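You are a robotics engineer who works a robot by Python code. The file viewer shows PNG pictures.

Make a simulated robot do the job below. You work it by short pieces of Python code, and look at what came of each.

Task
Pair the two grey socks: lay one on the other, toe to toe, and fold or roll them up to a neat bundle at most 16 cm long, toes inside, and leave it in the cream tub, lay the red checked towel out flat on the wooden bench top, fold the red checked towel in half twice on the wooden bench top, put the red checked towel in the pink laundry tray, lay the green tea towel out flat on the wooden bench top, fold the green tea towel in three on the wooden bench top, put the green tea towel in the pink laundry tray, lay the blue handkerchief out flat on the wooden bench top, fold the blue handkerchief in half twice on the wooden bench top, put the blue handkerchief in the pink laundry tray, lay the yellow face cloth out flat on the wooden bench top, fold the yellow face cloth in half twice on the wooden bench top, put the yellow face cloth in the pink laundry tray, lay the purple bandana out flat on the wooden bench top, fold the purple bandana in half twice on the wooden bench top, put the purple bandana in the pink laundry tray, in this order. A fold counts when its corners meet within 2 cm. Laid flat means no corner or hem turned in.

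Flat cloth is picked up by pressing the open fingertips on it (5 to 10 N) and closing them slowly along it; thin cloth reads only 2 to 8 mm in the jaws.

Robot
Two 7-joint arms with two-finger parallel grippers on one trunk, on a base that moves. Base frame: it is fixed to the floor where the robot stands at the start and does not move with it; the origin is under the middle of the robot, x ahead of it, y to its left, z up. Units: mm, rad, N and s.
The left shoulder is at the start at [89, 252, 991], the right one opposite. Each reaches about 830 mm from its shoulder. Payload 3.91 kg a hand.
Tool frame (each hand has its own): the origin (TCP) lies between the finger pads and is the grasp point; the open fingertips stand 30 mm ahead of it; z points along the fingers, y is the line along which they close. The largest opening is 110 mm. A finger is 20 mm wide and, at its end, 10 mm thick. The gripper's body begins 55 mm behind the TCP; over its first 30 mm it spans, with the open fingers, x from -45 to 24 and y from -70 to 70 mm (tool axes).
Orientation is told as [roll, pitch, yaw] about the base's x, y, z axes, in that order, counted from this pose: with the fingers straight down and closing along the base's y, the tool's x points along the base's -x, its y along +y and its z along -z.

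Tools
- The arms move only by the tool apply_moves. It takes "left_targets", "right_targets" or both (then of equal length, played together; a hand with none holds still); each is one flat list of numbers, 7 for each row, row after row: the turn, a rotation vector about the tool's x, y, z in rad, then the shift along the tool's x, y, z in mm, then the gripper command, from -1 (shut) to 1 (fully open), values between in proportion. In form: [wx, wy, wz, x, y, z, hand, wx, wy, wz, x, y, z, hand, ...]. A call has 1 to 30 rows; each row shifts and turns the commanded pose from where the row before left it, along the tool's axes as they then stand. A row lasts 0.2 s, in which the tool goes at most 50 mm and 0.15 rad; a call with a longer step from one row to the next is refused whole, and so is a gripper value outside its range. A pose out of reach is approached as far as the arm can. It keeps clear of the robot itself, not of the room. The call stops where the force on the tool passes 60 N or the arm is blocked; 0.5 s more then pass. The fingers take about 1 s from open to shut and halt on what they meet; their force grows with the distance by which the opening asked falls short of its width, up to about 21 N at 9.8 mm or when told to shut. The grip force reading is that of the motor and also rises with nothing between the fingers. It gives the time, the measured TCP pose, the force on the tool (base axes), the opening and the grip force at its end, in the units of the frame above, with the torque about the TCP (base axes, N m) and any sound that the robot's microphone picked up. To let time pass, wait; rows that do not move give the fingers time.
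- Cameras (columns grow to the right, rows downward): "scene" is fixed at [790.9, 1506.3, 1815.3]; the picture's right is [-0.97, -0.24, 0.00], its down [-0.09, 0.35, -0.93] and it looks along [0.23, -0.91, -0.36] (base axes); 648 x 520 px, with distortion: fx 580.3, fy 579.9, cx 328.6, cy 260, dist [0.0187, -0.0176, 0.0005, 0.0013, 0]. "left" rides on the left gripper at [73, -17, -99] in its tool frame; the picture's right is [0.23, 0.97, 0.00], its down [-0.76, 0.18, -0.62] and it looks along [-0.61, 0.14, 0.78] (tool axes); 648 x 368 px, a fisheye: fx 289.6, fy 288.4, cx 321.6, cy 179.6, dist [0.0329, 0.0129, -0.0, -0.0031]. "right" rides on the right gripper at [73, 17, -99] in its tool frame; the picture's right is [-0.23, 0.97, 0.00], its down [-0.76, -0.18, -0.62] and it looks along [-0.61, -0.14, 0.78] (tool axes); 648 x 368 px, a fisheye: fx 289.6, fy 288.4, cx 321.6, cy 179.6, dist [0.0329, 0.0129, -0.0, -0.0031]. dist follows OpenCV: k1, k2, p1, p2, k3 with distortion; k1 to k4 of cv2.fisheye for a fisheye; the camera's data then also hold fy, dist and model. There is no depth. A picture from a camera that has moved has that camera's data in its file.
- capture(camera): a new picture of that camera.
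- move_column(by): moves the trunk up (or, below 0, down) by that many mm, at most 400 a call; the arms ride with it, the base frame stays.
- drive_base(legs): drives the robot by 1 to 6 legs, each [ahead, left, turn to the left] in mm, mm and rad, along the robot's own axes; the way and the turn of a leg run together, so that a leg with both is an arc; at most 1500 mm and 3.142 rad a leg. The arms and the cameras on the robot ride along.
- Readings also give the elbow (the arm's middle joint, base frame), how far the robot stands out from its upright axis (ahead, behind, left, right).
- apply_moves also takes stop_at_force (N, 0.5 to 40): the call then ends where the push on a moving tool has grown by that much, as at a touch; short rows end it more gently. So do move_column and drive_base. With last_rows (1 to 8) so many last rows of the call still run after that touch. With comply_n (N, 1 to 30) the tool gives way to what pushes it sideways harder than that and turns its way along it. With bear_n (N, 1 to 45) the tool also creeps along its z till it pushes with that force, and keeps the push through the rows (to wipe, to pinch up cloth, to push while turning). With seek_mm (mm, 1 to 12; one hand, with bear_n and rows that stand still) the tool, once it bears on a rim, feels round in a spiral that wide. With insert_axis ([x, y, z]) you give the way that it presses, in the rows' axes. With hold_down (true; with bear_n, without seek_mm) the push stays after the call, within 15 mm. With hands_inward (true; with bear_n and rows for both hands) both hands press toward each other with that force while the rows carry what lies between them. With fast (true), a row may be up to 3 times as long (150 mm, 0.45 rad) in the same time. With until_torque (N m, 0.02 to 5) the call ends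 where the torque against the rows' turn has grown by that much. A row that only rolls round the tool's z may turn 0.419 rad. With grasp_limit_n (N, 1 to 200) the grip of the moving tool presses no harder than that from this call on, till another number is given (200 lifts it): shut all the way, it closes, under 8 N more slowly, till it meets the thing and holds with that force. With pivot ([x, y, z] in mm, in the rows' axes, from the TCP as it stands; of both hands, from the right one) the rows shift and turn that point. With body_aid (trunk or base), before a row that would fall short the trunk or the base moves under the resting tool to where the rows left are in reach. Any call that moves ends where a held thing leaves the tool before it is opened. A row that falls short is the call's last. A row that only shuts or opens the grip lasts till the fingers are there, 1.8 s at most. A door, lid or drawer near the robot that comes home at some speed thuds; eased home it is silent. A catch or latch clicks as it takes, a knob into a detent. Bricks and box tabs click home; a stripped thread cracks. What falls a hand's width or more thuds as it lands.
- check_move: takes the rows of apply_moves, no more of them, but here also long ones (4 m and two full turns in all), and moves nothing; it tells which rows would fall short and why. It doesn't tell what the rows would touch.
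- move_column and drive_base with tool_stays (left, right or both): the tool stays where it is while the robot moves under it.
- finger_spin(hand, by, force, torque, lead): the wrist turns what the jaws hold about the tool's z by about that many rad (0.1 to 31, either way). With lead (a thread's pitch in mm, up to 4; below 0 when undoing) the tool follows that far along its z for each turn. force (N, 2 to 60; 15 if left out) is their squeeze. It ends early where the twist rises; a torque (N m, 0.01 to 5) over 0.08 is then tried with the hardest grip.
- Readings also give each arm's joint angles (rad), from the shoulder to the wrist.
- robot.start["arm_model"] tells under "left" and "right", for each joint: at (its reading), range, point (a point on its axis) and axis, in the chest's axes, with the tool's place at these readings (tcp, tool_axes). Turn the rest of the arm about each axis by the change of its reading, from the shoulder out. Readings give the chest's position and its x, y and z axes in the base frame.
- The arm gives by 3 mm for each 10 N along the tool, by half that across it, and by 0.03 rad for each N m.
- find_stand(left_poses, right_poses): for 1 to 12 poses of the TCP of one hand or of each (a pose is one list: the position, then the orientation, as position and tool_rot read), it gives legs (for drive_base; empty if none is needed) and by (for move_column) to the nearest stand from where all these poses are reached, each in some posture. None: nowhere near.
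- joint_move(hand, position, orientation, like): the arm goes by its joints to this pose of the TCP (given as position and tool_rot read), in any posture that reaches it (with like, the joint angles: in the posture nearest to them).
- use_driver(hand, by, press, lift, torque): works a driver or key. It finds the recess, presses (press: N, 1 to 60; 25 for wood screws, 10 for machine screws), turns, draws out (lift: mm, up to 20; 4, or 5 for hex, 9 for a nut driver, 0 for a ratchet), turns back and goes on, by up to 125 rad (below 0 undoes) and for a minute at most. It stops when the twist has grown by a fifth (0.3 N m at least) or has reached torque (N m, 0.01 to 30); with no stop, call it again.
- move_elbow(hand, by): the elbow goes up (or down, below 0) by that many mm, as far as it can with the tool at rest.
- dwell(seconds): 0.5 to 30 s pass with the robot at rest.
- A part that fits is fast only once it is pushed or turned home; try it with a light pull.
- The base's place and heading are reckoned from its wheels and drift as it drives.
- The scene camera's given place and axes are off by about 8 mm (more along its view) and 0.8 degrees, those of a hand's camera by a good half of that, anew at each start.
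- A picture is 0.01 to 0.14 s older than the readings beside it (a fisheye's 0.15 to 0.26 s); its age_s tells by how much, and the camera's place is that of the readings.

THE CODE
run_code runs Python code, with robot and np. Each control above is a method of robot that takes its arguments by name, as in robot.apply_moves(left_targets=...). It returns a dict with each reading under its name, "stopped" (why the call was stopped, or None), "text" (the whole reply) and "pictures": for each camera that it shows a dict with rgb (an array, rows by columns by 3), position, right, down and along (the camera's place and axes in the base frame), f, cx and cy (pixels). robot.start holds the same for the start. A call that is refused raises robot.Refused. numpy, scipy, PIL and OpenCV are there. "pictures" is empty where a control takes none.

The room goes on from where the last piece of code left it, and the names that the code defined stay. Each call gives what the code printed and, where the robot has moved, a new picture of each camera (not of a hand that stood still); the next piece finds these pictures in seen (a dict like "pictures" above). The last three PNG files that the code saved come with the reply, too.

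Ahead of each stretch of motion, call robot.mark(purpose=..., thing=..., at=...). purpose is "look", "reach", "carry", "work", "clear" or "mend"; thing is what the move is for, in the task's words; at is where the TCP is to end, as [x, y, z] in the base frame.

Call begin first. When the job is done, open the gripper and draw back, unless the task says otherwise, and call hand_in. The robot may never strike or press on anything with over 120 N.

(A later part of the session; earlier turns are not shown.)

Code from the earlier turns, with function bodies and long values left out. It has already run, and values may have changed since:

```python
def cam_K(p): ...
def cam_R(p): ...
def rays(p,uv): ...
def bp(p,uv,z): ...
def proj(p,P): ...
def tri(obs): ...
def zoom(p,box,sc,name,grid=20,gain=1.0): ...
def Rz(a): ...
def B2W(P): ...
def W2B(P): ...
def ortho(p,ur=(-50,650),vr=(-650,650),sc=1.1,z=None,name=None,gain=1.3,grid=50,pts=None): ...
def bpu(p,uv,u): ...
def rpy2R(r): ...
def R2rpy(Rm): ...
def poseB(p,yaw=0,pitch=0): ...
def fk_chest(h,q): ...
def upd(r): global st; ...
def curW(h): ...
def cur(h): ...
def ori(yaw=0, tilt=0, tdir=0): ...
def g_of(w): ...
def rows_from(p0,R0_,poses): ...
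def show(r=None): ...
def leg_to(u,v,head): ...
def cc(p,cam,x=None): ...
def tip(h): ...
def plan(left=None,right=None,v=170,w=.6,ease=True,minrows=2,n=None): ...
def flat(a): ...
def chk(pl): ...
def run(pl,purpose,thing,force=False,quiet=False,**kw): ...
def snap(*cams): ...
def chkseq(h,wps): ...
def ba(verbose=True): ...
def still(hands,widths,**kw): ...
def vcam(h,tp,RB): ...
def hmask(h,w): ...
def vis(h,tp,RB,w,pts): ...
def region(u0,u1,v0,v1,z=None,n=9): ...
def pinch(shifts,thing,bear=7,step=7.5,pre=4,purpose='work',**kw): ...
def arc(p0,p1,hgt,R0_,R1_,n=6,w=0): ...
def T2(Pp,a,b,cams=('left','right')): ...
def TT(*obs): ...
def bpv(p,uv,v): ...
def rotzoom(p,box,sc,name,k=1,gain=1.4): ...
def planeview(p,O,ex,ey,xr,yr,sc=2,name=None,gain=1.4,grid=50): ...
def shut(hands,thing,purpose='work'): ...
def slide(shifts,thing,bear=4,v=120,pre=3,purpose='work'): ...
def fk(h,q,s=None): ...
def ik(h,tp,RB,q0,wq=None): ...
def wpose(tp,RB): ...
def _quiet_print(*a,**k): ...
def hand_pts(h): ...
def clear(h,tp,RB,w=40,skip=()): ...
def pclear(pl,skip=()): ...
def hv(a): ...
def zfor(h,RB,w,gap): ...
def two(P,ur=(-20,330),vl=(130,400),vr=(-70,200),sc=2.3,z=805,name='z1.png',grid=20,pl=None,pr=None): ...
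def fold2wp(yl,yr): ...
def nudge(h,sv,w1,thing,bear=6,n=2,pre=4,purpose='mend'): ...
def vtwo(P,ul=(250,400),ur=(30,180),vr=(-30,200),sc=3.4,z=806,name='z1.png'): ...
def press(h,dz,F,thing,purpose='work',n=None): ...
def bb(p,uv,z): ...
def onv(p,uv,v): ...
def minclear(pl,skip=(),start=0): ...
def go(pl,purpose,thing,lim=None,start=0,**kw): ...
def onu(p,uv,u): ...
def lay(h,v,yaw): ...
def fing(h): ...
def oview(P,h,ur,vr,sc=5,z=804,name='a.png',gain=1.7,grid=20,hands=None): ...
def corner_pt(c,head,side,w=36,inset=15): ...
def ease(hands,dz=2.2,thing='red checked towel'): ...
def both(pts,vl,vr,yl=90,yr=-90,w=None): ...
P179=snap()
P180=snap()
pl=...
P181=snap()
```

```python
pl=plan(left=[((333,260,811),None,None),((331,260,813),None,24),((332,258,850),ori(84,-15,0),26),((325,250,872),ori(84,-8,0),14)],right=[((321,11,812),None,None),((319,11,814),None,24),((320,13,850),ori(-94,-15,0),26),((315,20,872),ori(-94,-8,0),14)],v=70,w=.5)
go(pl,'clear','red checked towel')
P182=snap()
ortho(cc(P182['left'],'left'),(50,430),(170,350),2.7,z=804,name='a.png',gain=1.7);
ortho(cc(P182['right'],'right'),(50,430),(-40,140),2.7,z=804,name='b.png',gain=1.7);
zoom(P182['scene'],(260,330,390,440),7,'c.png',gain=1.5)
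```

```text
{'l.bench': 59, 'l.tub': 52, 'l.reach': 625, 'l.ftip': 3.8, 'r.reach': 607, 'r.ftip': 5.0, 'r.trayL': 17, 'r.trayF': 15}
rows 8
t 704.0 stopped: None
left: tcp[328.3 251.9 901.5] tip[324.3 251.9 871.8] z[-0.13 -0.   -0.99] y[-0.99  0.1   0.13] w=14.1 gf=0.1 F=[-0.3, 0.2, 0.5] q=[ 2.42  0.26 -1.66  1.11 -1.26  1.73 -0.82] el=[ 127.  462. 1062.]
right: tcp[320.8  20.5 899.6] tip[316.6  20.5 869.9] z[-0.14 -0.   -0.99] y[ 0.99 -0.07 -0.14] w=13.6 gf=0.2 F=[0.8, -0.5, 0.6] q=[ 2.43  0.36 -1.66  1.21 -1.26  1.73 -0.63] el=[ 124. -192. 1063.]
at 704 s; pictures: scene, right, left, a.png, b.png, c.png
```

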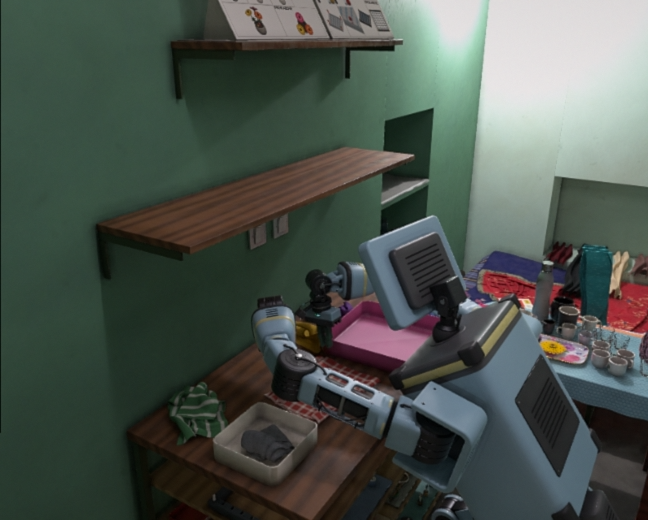

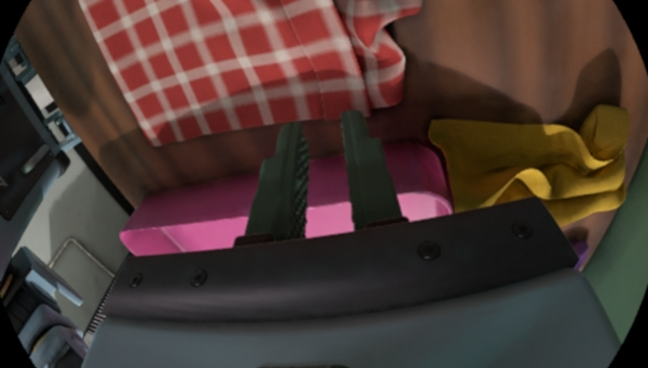

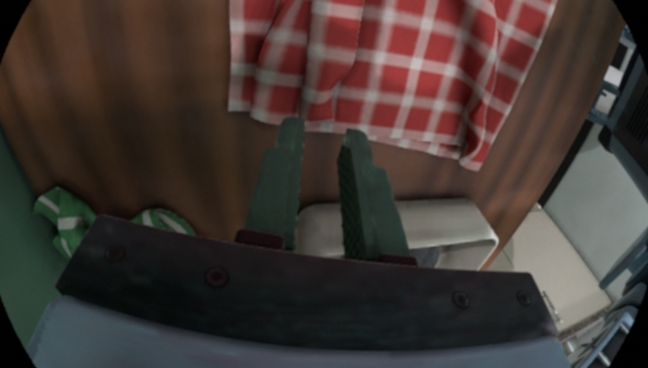

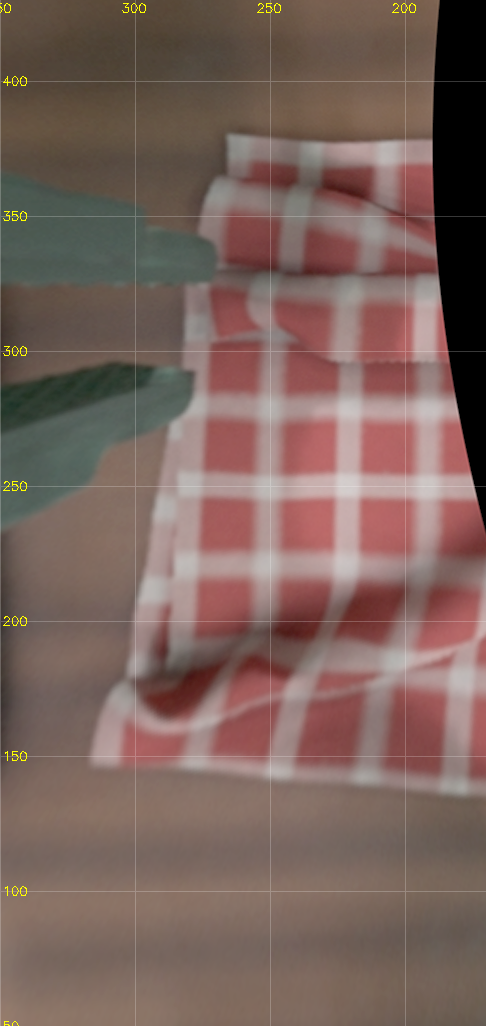

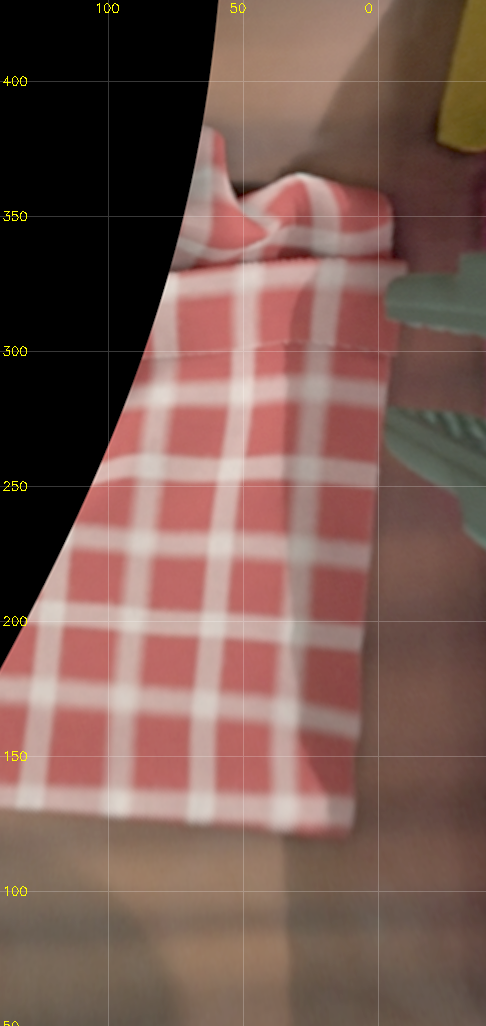

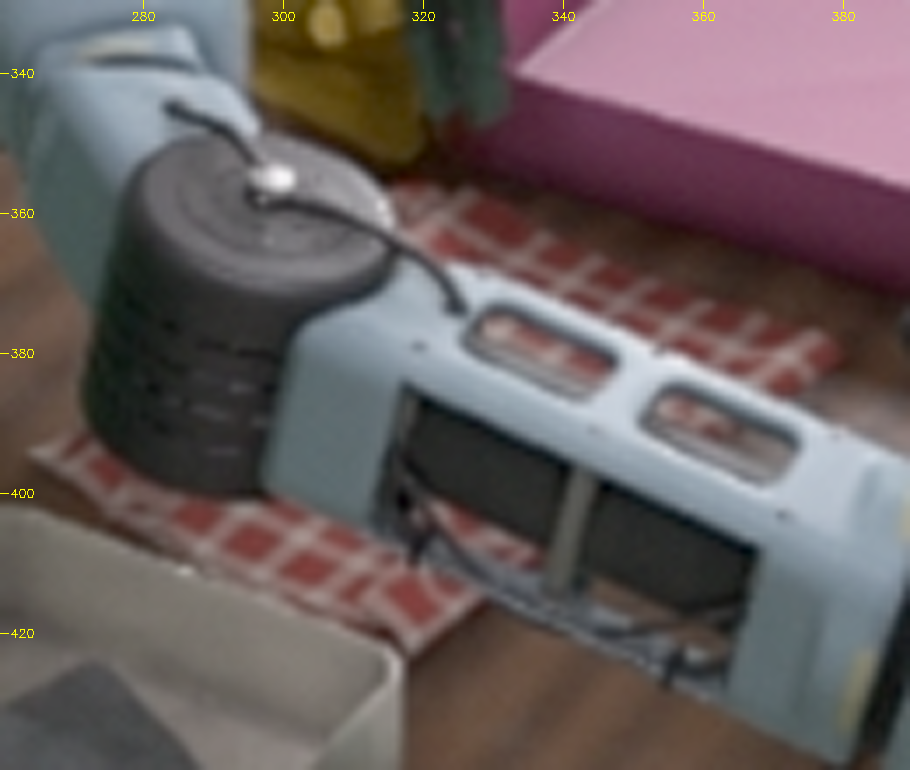

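```python
zoom(P182['right'],(250,0,440,140),5.4,'a.png',gain=1.5)
zoom(P182['left'],(210,0,400,150),5.4,'b.png',gain=1.6)
zoom(P182['left'],(380,0,580,190),5,'c.png',gain=1.6)
```

```text
at 704 s; pictures: a.png, b.png, c.png
```

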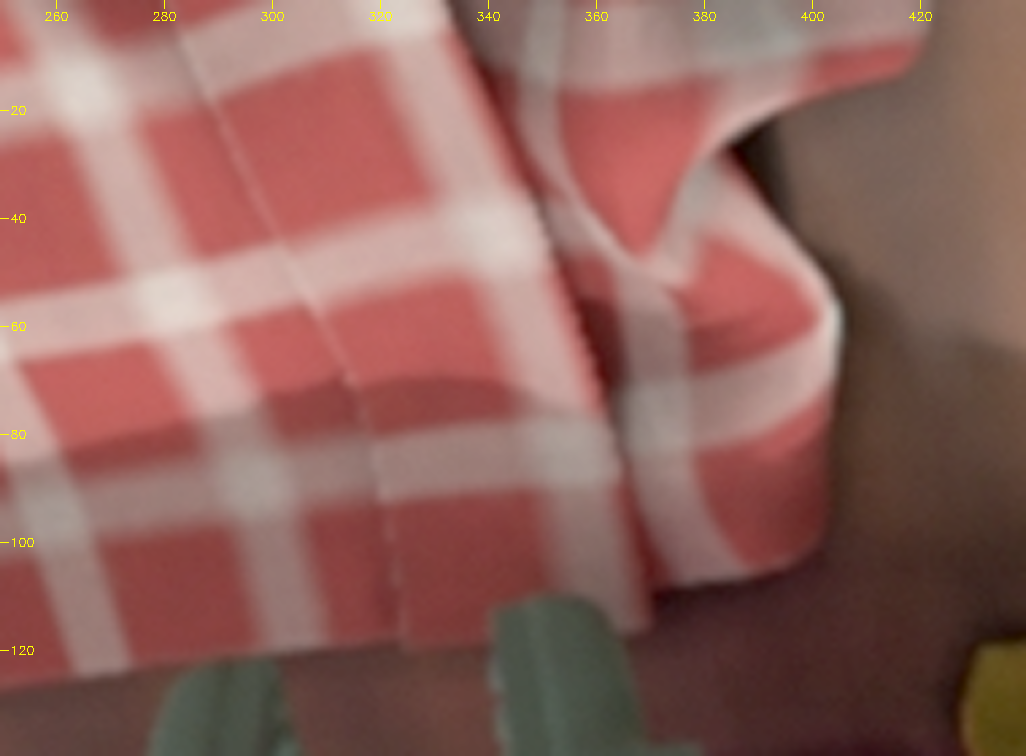

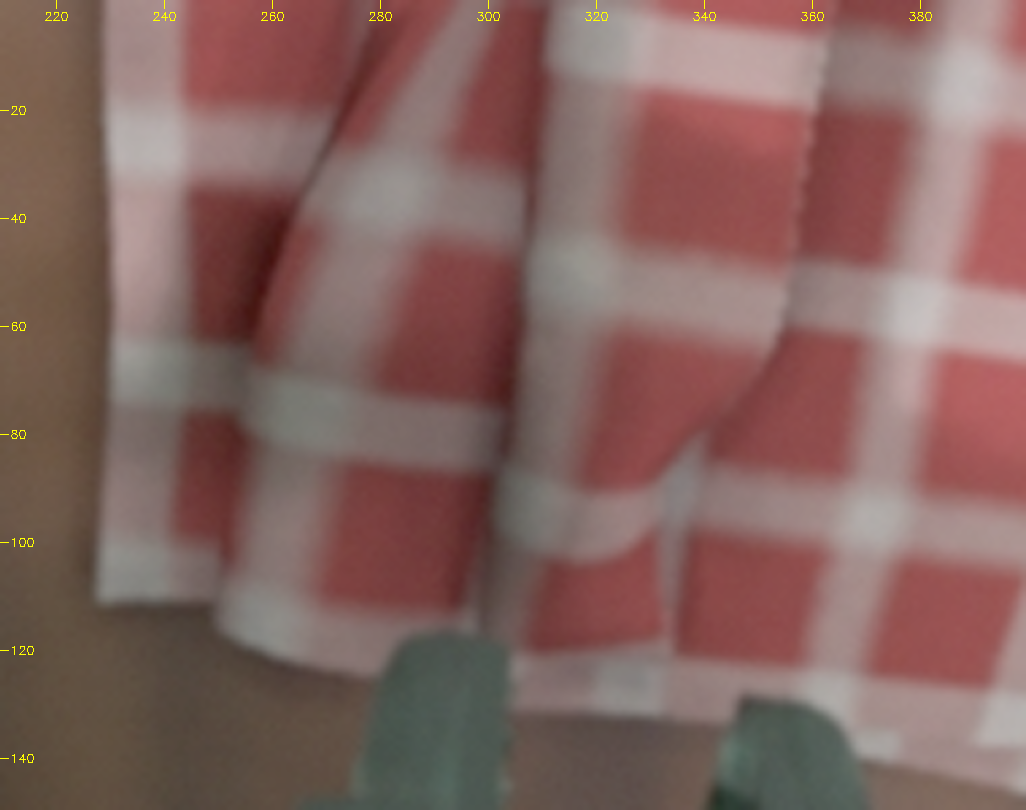

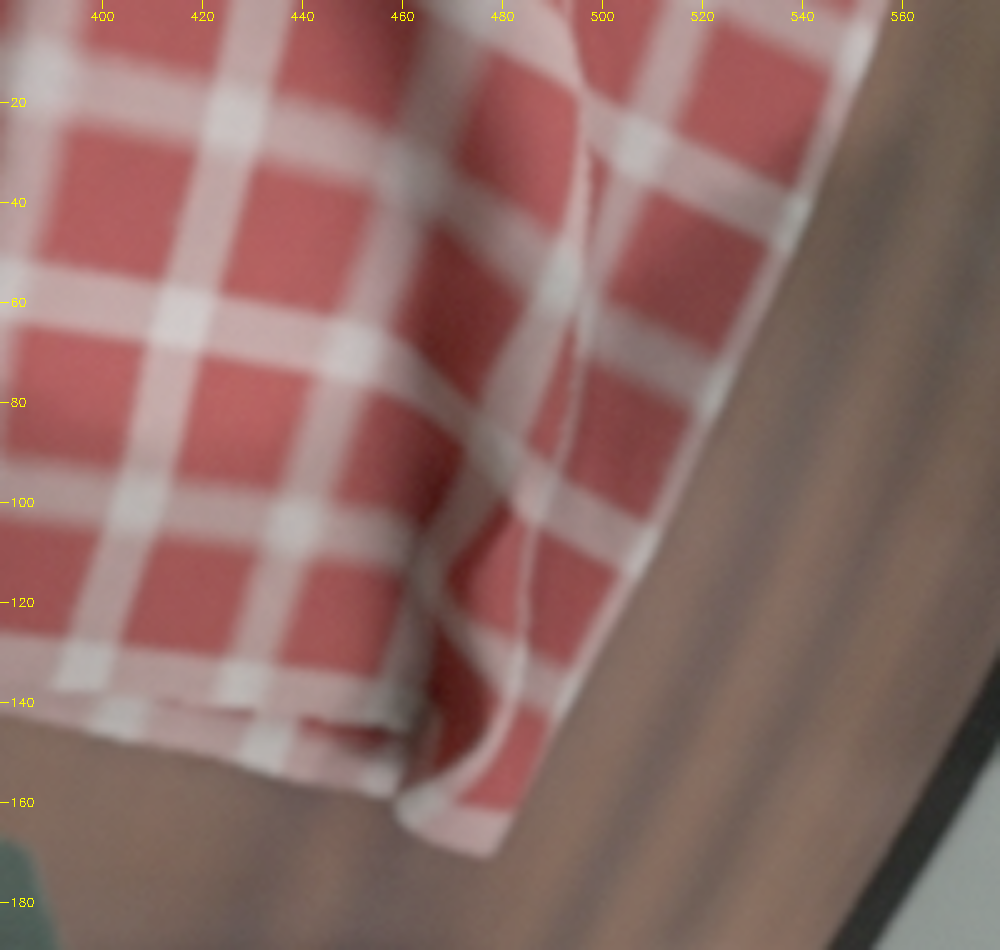

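```python
RA=ori(20,25,-50);RS=ori(-92,4,0)
pl=plan(left=[((250,170,880),ori(55,10,-50),6),((170,52,840),RA,0),((165,45,814),RA,0)],
        right=[((335,21,865),ori(-93,-2,0),60),((344,22,840),RS,100),((344,22,820),RS,100)],v=170,w=.6)
print(chk(pl));go(pl,'mend','red checked towel')
P183=snap()
oview(P183,'right',(220,420),(-40,120),5,z=806,name='a.png',grid=20)
zoom(P183['right'],(150,0,500,220),3,'b.png',gain=1.5)
```

```text
every row is in reach
{'l.reach': 565, 'l.bench': 59, 'l.ftip': 7.6, 'r.reach': 558, 'r.ftip': 14.8, 'r.trayL': 48, 'r.trayF': 54}
rows 13
t 707.3 stopped: None
left: tcp[154.4  54.1 841. ] tip[162.4  44.5 813.7] z[ 0.27 -0.32 -0.91] y[-0.29  0.87 -0.39] w=0.0 gf=16.5 F=[-0.4, 0.6, -0.2] q=[ 2.37  0.14 -1.66  1.94 -1.79  1.2  -0.94] el=[ 136.  421. 1047.]
right: tcp[341.4  23.3 850.8] tip[343.4  23.5 820.9] z[ 0.07  0.   -1.  ] y[ 1.   -0.03  0.07] w=99.6 gf=0.0 F=[0.0, 0.5, -0.7] q=[ 2.37  0.41 -1.7   1.35 -1.46  1.51 -0.6 ] el=[ 125. -209. 1039.]
at 707 s; pictures: scene, right, left, a.png, b.png
```

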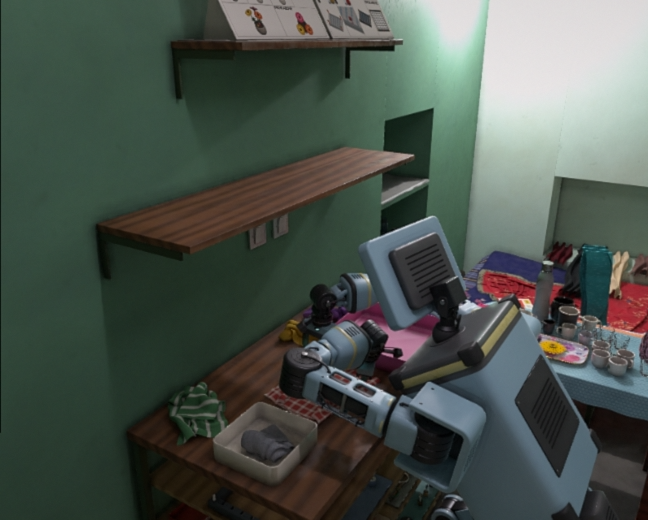

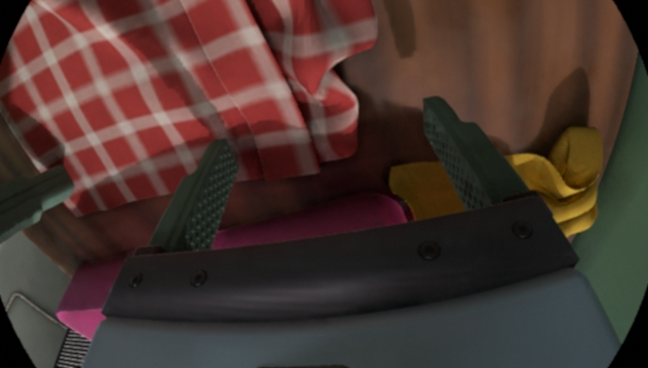

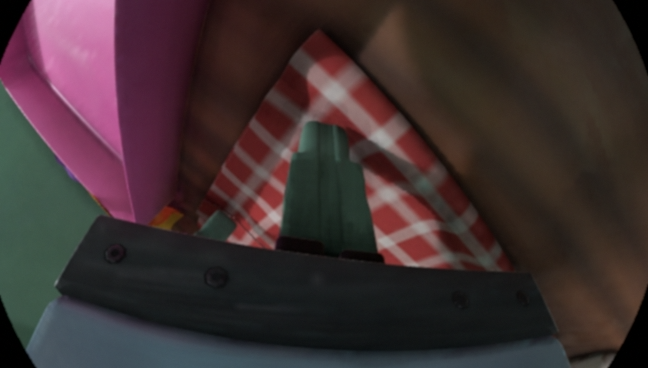

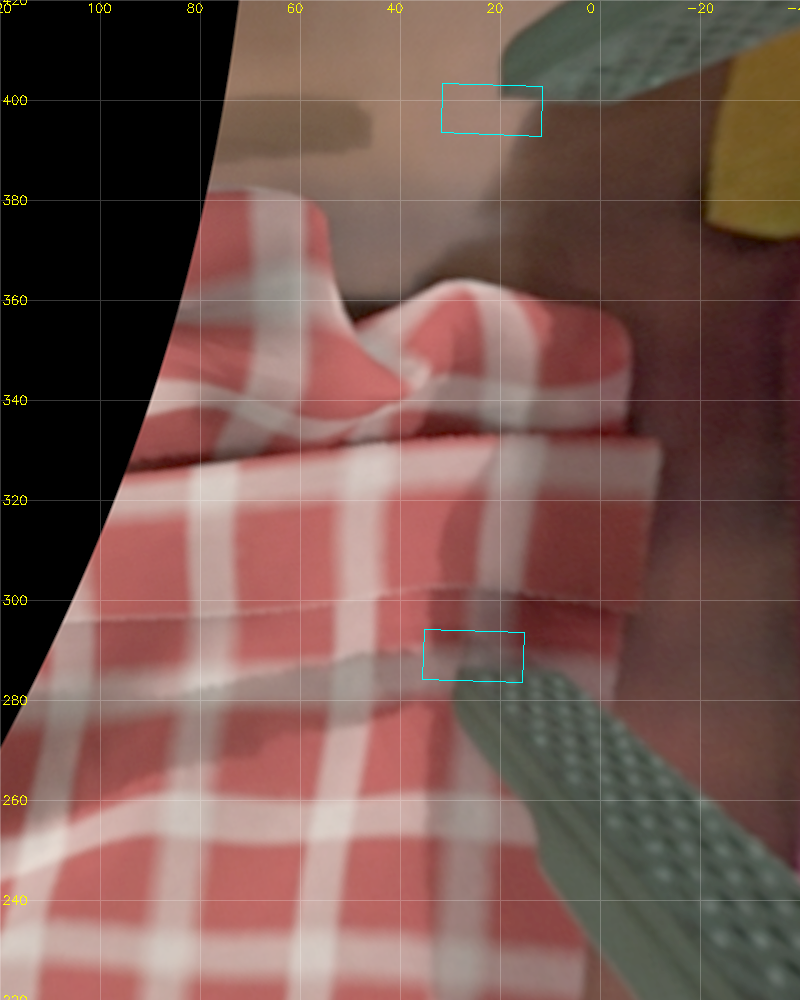

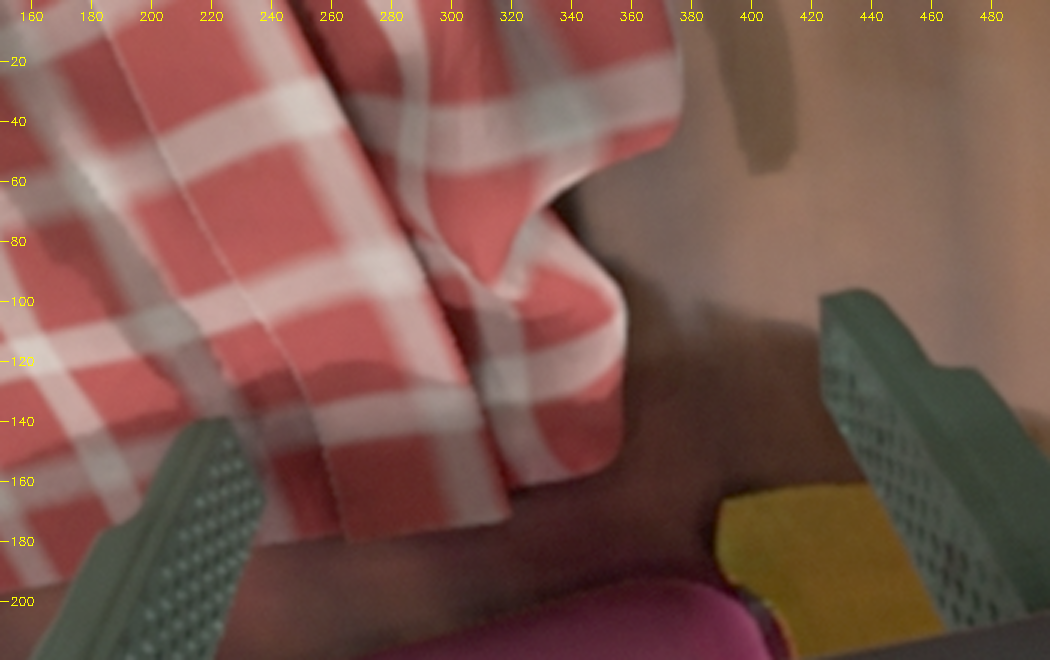

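```python
press('left',12,4,'red checked towel',purpose='mend')
def padpath(pts,v,R_,w=100,sgn=1):
    # points (u,z) of the near finger's pad edge -> tool tip
    y=R_[:,1]*np.sign(R_[0,1])
    return [(np.array([u,v,z])+y*w/2,R_,w) for u,z in pts]
pl=plan(right=padpath([(294,808),(296,805),(305,805),(309,815),(317,824),(335,827),(352,826)],24,RS),v=45)
go(pl,'mend','red checked towel')
P184=snap('right','scene')
oview(P184,'right',(220,420),(-40,120),5,z=810,name='a.png',grid=20)
zoom(P184['right'],(60,0,410,220),3,'b.png',gain=1.5)
```

```text
t 708.6 stopped: stopped in row 3 (left hand): the force on the tool changed by as much as was asked; the commanded pose now lies on the row's line, as far along as the tool got
left: tcp[157.1  53.7 834.5] tip[165.1  44.  807.2] z[ 0.27 -0.32 -0.91] y[-0.29  0.87 -0.39] w=0.0 gf=16.7 F=[-0.4, 0.1, 0.6] q=[ 2.36  0.14 -1.67  1.93 -1.81  1.19 -0.93] el=[ 135.  419. 1043.]
right: tcp[341.1  23.4 851. ] tip[343.2  23.4 821.1] z[ 0.07  0.   -1.  ] y[ 1.   -0.03  0.07] w=99.6 gf=0.0 F=[0.1, -0.4, 0.3] q=[ 2.37  0.41 -1.7   1.35 -1.46  1.51 -0.6 ] el=[ 121. -207. 1044.]
{'r.reach': 591, 'r.ftip': 3.3, 'r.trayL': 38, 'r.trayF': 43}
rows 11
t 711.0 stopped: None
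left: tcp[157.1  53.6 834.5] tip[165.1  43.9 807.2] z[ 0.27 -0.32 -0.91] y[-0.29  0.87 -0.39] w=0.0 gf=16.6 F=[-0.4, -0.1, 1.6] q=[ 2.36  0.14 -1.67  1.93 -1.81  1.19 -0.93] el=[ 135.  419. 1043.]
right: tcp[400.1  21.4 856.9] tip[402.2  21.5 827. ] z[ 0.07  0.   -1.  ] y[ 1.   -0.03  0.07] w=99.6 gf=0.0 F=[0.3, -0.8, -0.8] q=[ 2.35  0.26 -1.68  0.98 -1.46  1.54 -0.82] el=[ 134. -158. 1035.]
at 711 s; pictures: scene, right, left, a.png, b.png
```

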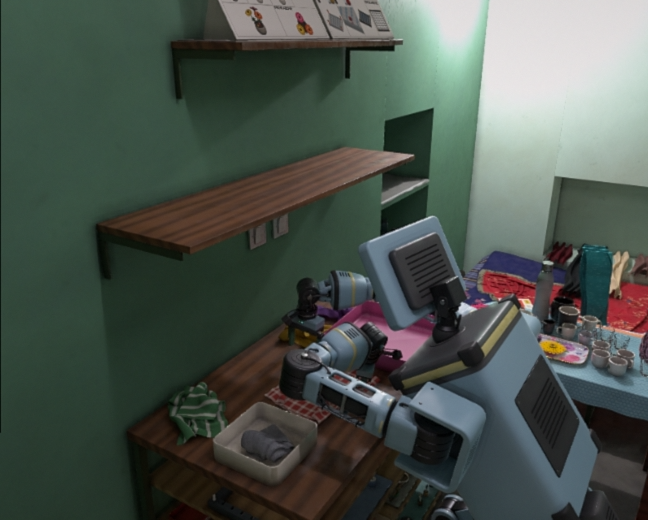

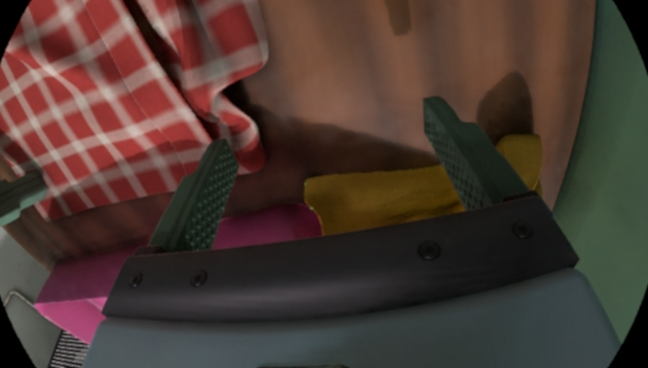

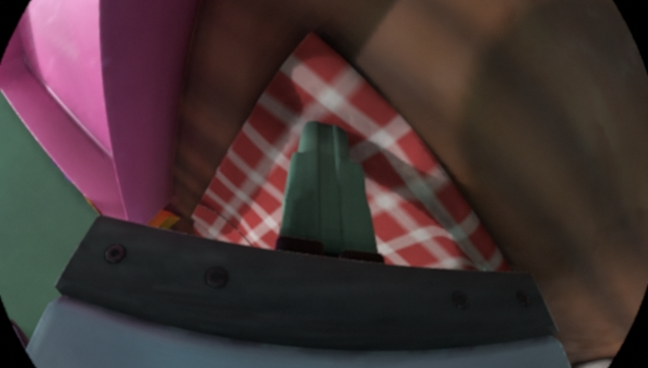

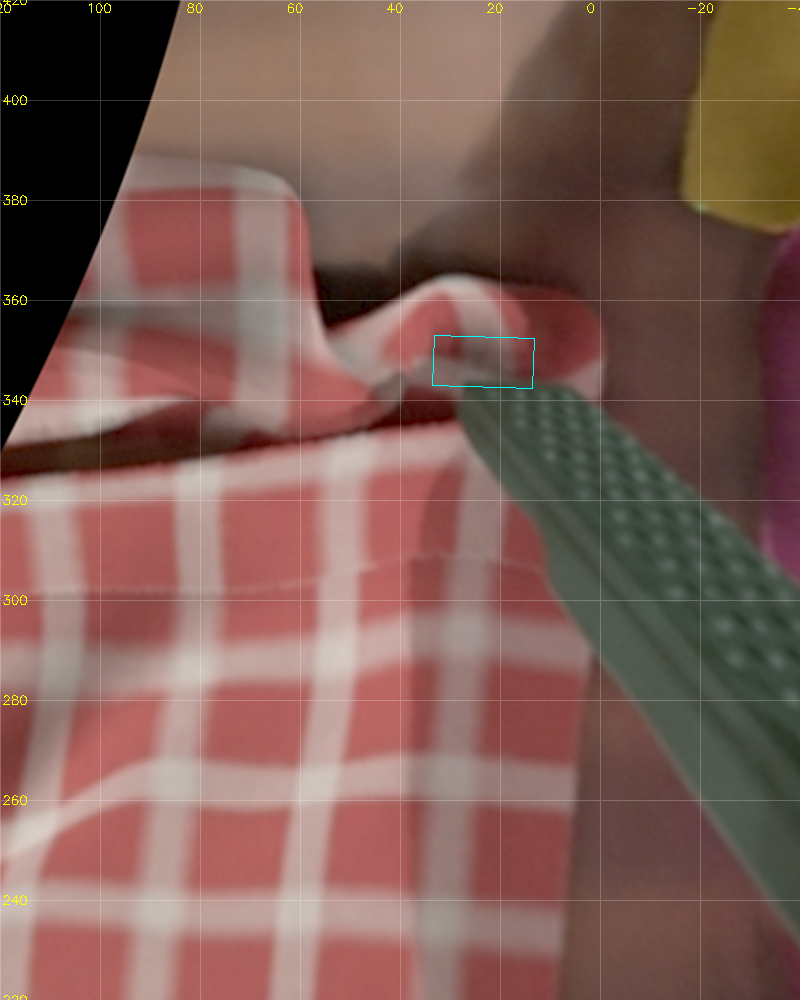

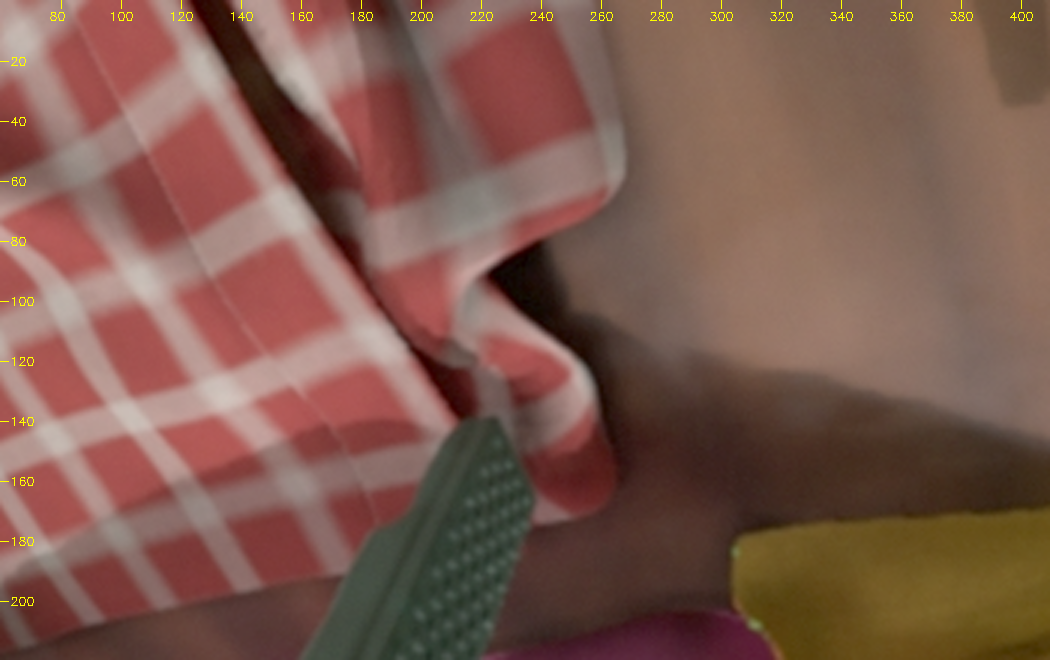

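```python
pl=plan(left=[((160,52,850),ori(25,22,-50),10),((165,170,885),ori(55,10,-50),35),((182,285,880),ori(85),50)],
        right=[((398,22,865),ori(-92,3,0),85),((300,28,890),ori(-93),65),((158,32,880),ori(-94),50)],v=190,w=.6)
go(pl,'mend','red checked towel',lim=dict(ftip=-6))
P185=snap()
oview(P185,'left',(110,400),(200,360),3.5,z=804,name='a.png',grid=20);oview(P185,'right',(90,400),(-30,130),3.5,z=804,name='b.png')
```

```text
{'l.reach': 417, 'l.ftip': 12.9, 'l.tub': 52, 'r.reach': 596, 'r.ftip': 33.2, 'r.trayL': 58}
rows 12
t 713.9 stopped: None
left: tcp[181.  285.9 908.8] tip[181.2 285.9 878.8] z[ 0.01 -0.   -1.  ] y[-1.    0.09 -0.01] w=49.6 gf=0.1 F=[1.0, -0.2, 0.1] q=[ 2.52  0.64 -1.62  1.97 -1.28  1.6  -0.33] el=[  77.  574. 1078.]
right: tcp[157.7  31.  911.2] tip[157.8  30.9 881.2] z[ 0. -0. -1.] y[ 1.   -0.07  0.  ] w=50.8 gf=0.1 F=[0.0, 0.4, 0.6] q=[ 2.53  0.61 -1.6   2.03 -1.26  1.6  -0.07] el=[  83. -266. 1085.]
at 714 s; pictures: scene, right, left, a.png, b.png
```

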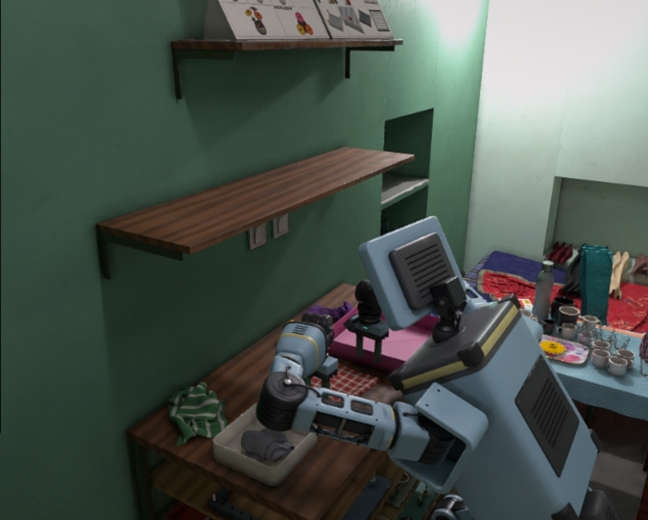

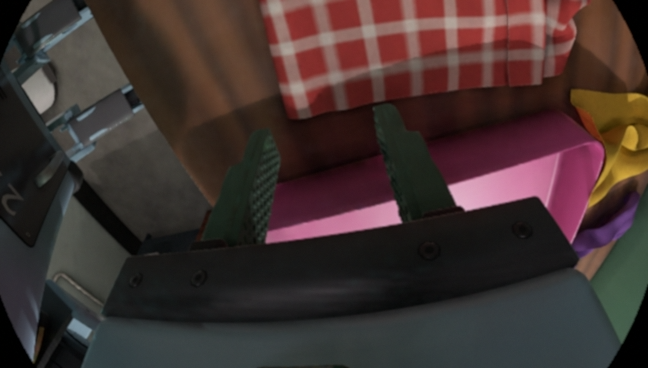

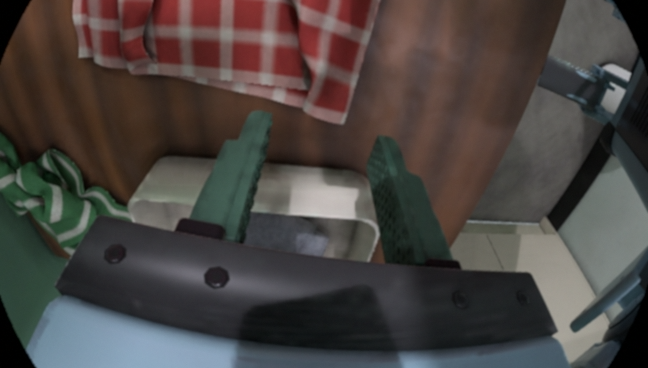

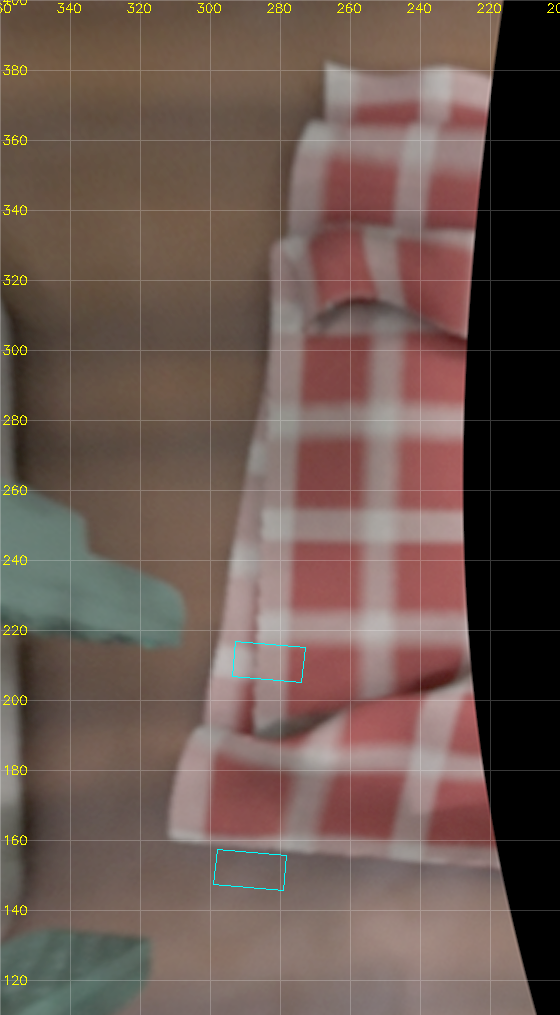

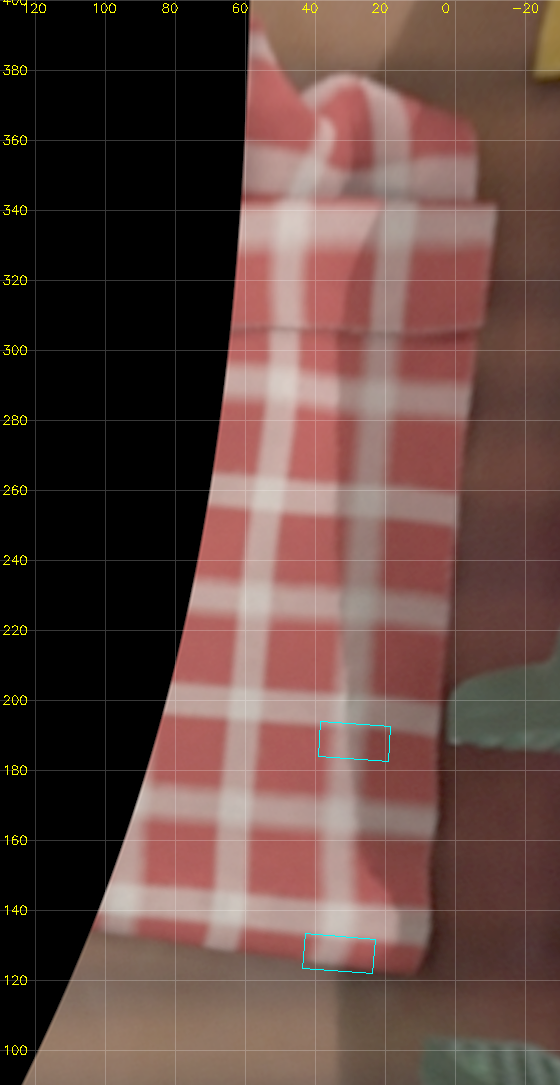

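```python
pl=plan(left=[((190,277,830),ori(83),42),((190,277,806),ori(83),42)],right=[((152,30,850),ori(-95),48),((150,28,825),ori(-95),48)],v=110,w=.5)
go(pl,'mend','red checked towel',quiet=True)
nudge('left',15*hv(-7),72,'red checked towel',bear=6,n=4)
P186=snap('left','right')
oview(P186,'left',(110,400),(200,360),3.5,z=804,name='a.png',grid=20);oview(P186,'right',(90,250),(-30,130),5,z=804,name='b.png')
```

```text
{'l.reach': 403, 'l.ftip': 5.0, 'l.tub': 29, 'r.reach': 385, 'r.ftip': 24.0, 'r.trayL': 56}
t 717.3 stopped: None
left: tcp[203.8 275.  832. ] tip[203.9 275.  802. ] z[ 0.01 -0.   -1.  ] y[-0.99  0.12 -0.01] w=71.7 gf=0.1 F=[-2.3, 1.1, 6.5] q=[ 2.4   0.59 -1.71  1.92 -1.43  1.49 -0.38] el=[  94.  564. 1044.]
right: tcp[151.9  28.5 855.7] tip[151.9  28.5 825.7] z[ 0.  0. -1.] y[ 1.   -0.08  0.  ] w=48.2 gf=0.1 F=[-0.3, 0.1, -0.9] q=[ 2.46  0.62 -1.67  2.1  -1.37  1.51 -0.02] el=[  90. -271. 1058.]
at 717 s; pictures: scene, right, left, a.png, b.png
```

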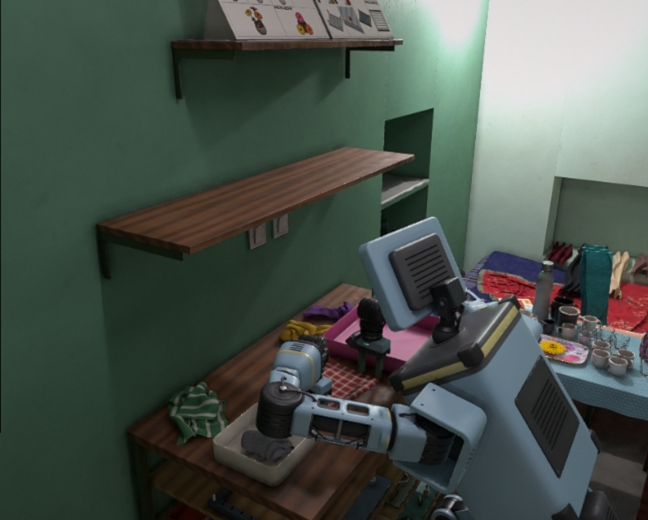

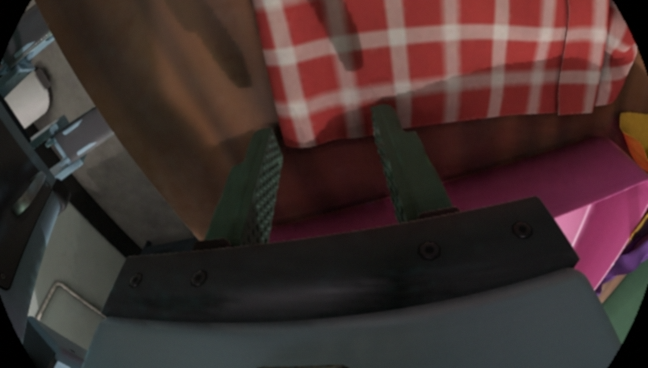

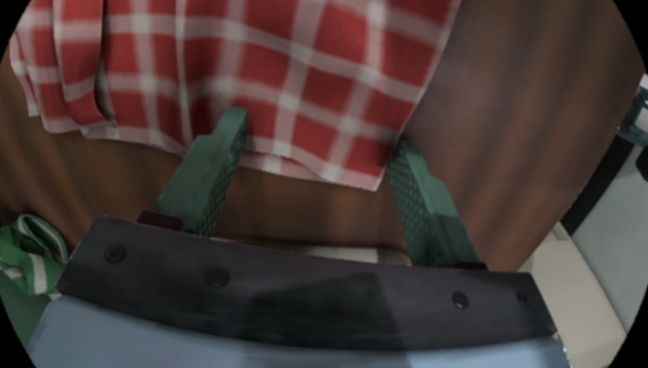

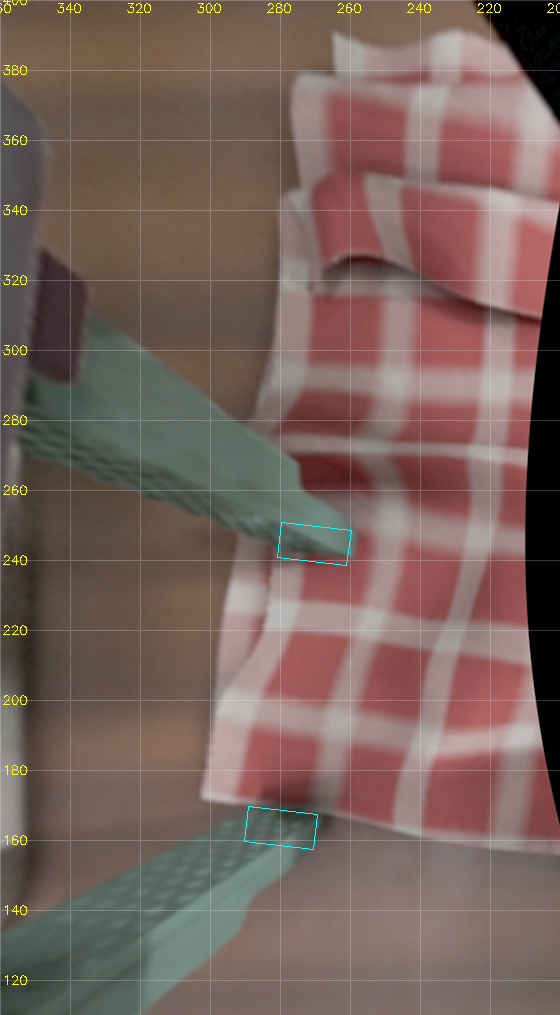

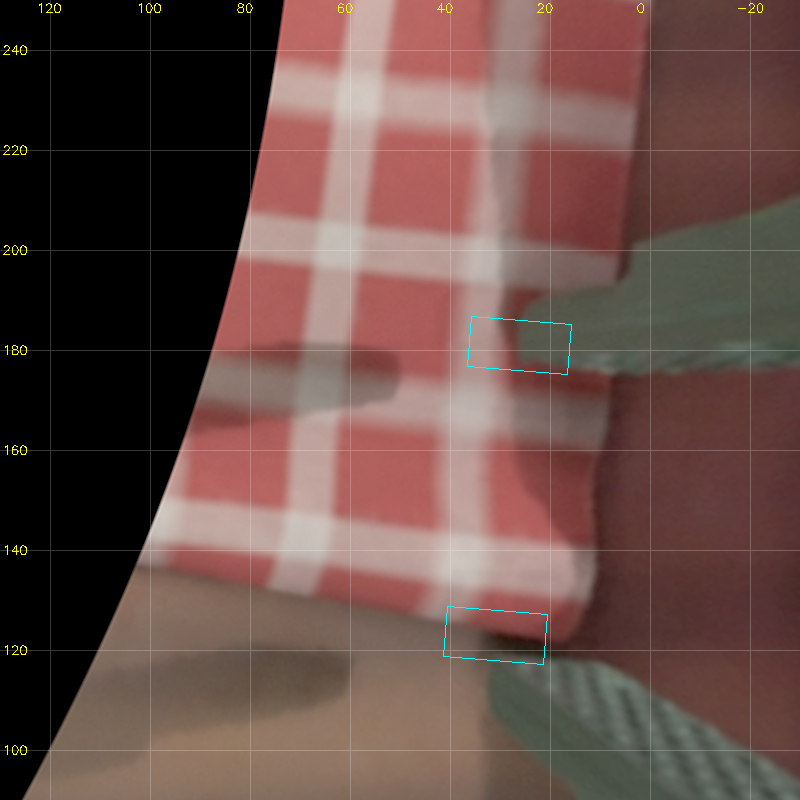

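```python
pl=plan(right=[((157,27,815),ori(-97,2,0),72),((157,27,805),ori(-97,2,0),72)],v=70,w=.5)
go(pl,'mend','red checked towel',quiet=True,lim=dict(ftip=-1))
pinch({'left':36*hv(-7),'right':36*hv(-7)},'red checked towel',purpose='mend',step=9)
P187=snap('left','right')
zoom(P187['left'],(200,0,500,220),3.3,'a.png',gain=1.6);zoom(P187['right'],(180,0,480,220),3.3,'b.png',gain=1.6)
```

```text
{'r.reach': 369, 'r.ftip': 2.4, 'r.trayN': 59, 'r.trayL': 38}
t 721.5 stopped: None
left: tcp[239.4 270.3 832.2] tip[239.4 270.3 802.2] z[ 0.  0. -1.] y[-0.99  0.12 -0.  ] w=12.1 gf=19.3 F=[-0.7, 0.0, 6.9] q=[ 2.38  0.54 -1.7   1.76 -1.43  1.51 -0.48] el=[ 103.  546. 1036.]
right: tcp[189.2  23.8 831.6] tip[190.2  23.9 801.6] z[ 0.03  0.   -1.  ] y[ 0.99 -0.12  0.03] w=4.3 gf=21.0 F=[-1.5, 2.1, 9.1] q=[ 2.4   0.62 -1.7   2.   -1.47  1.48 -0.08] el=[  94. -271. 1044.]
at 722 s; pictures: scene, right, left, a.png, b.png
```

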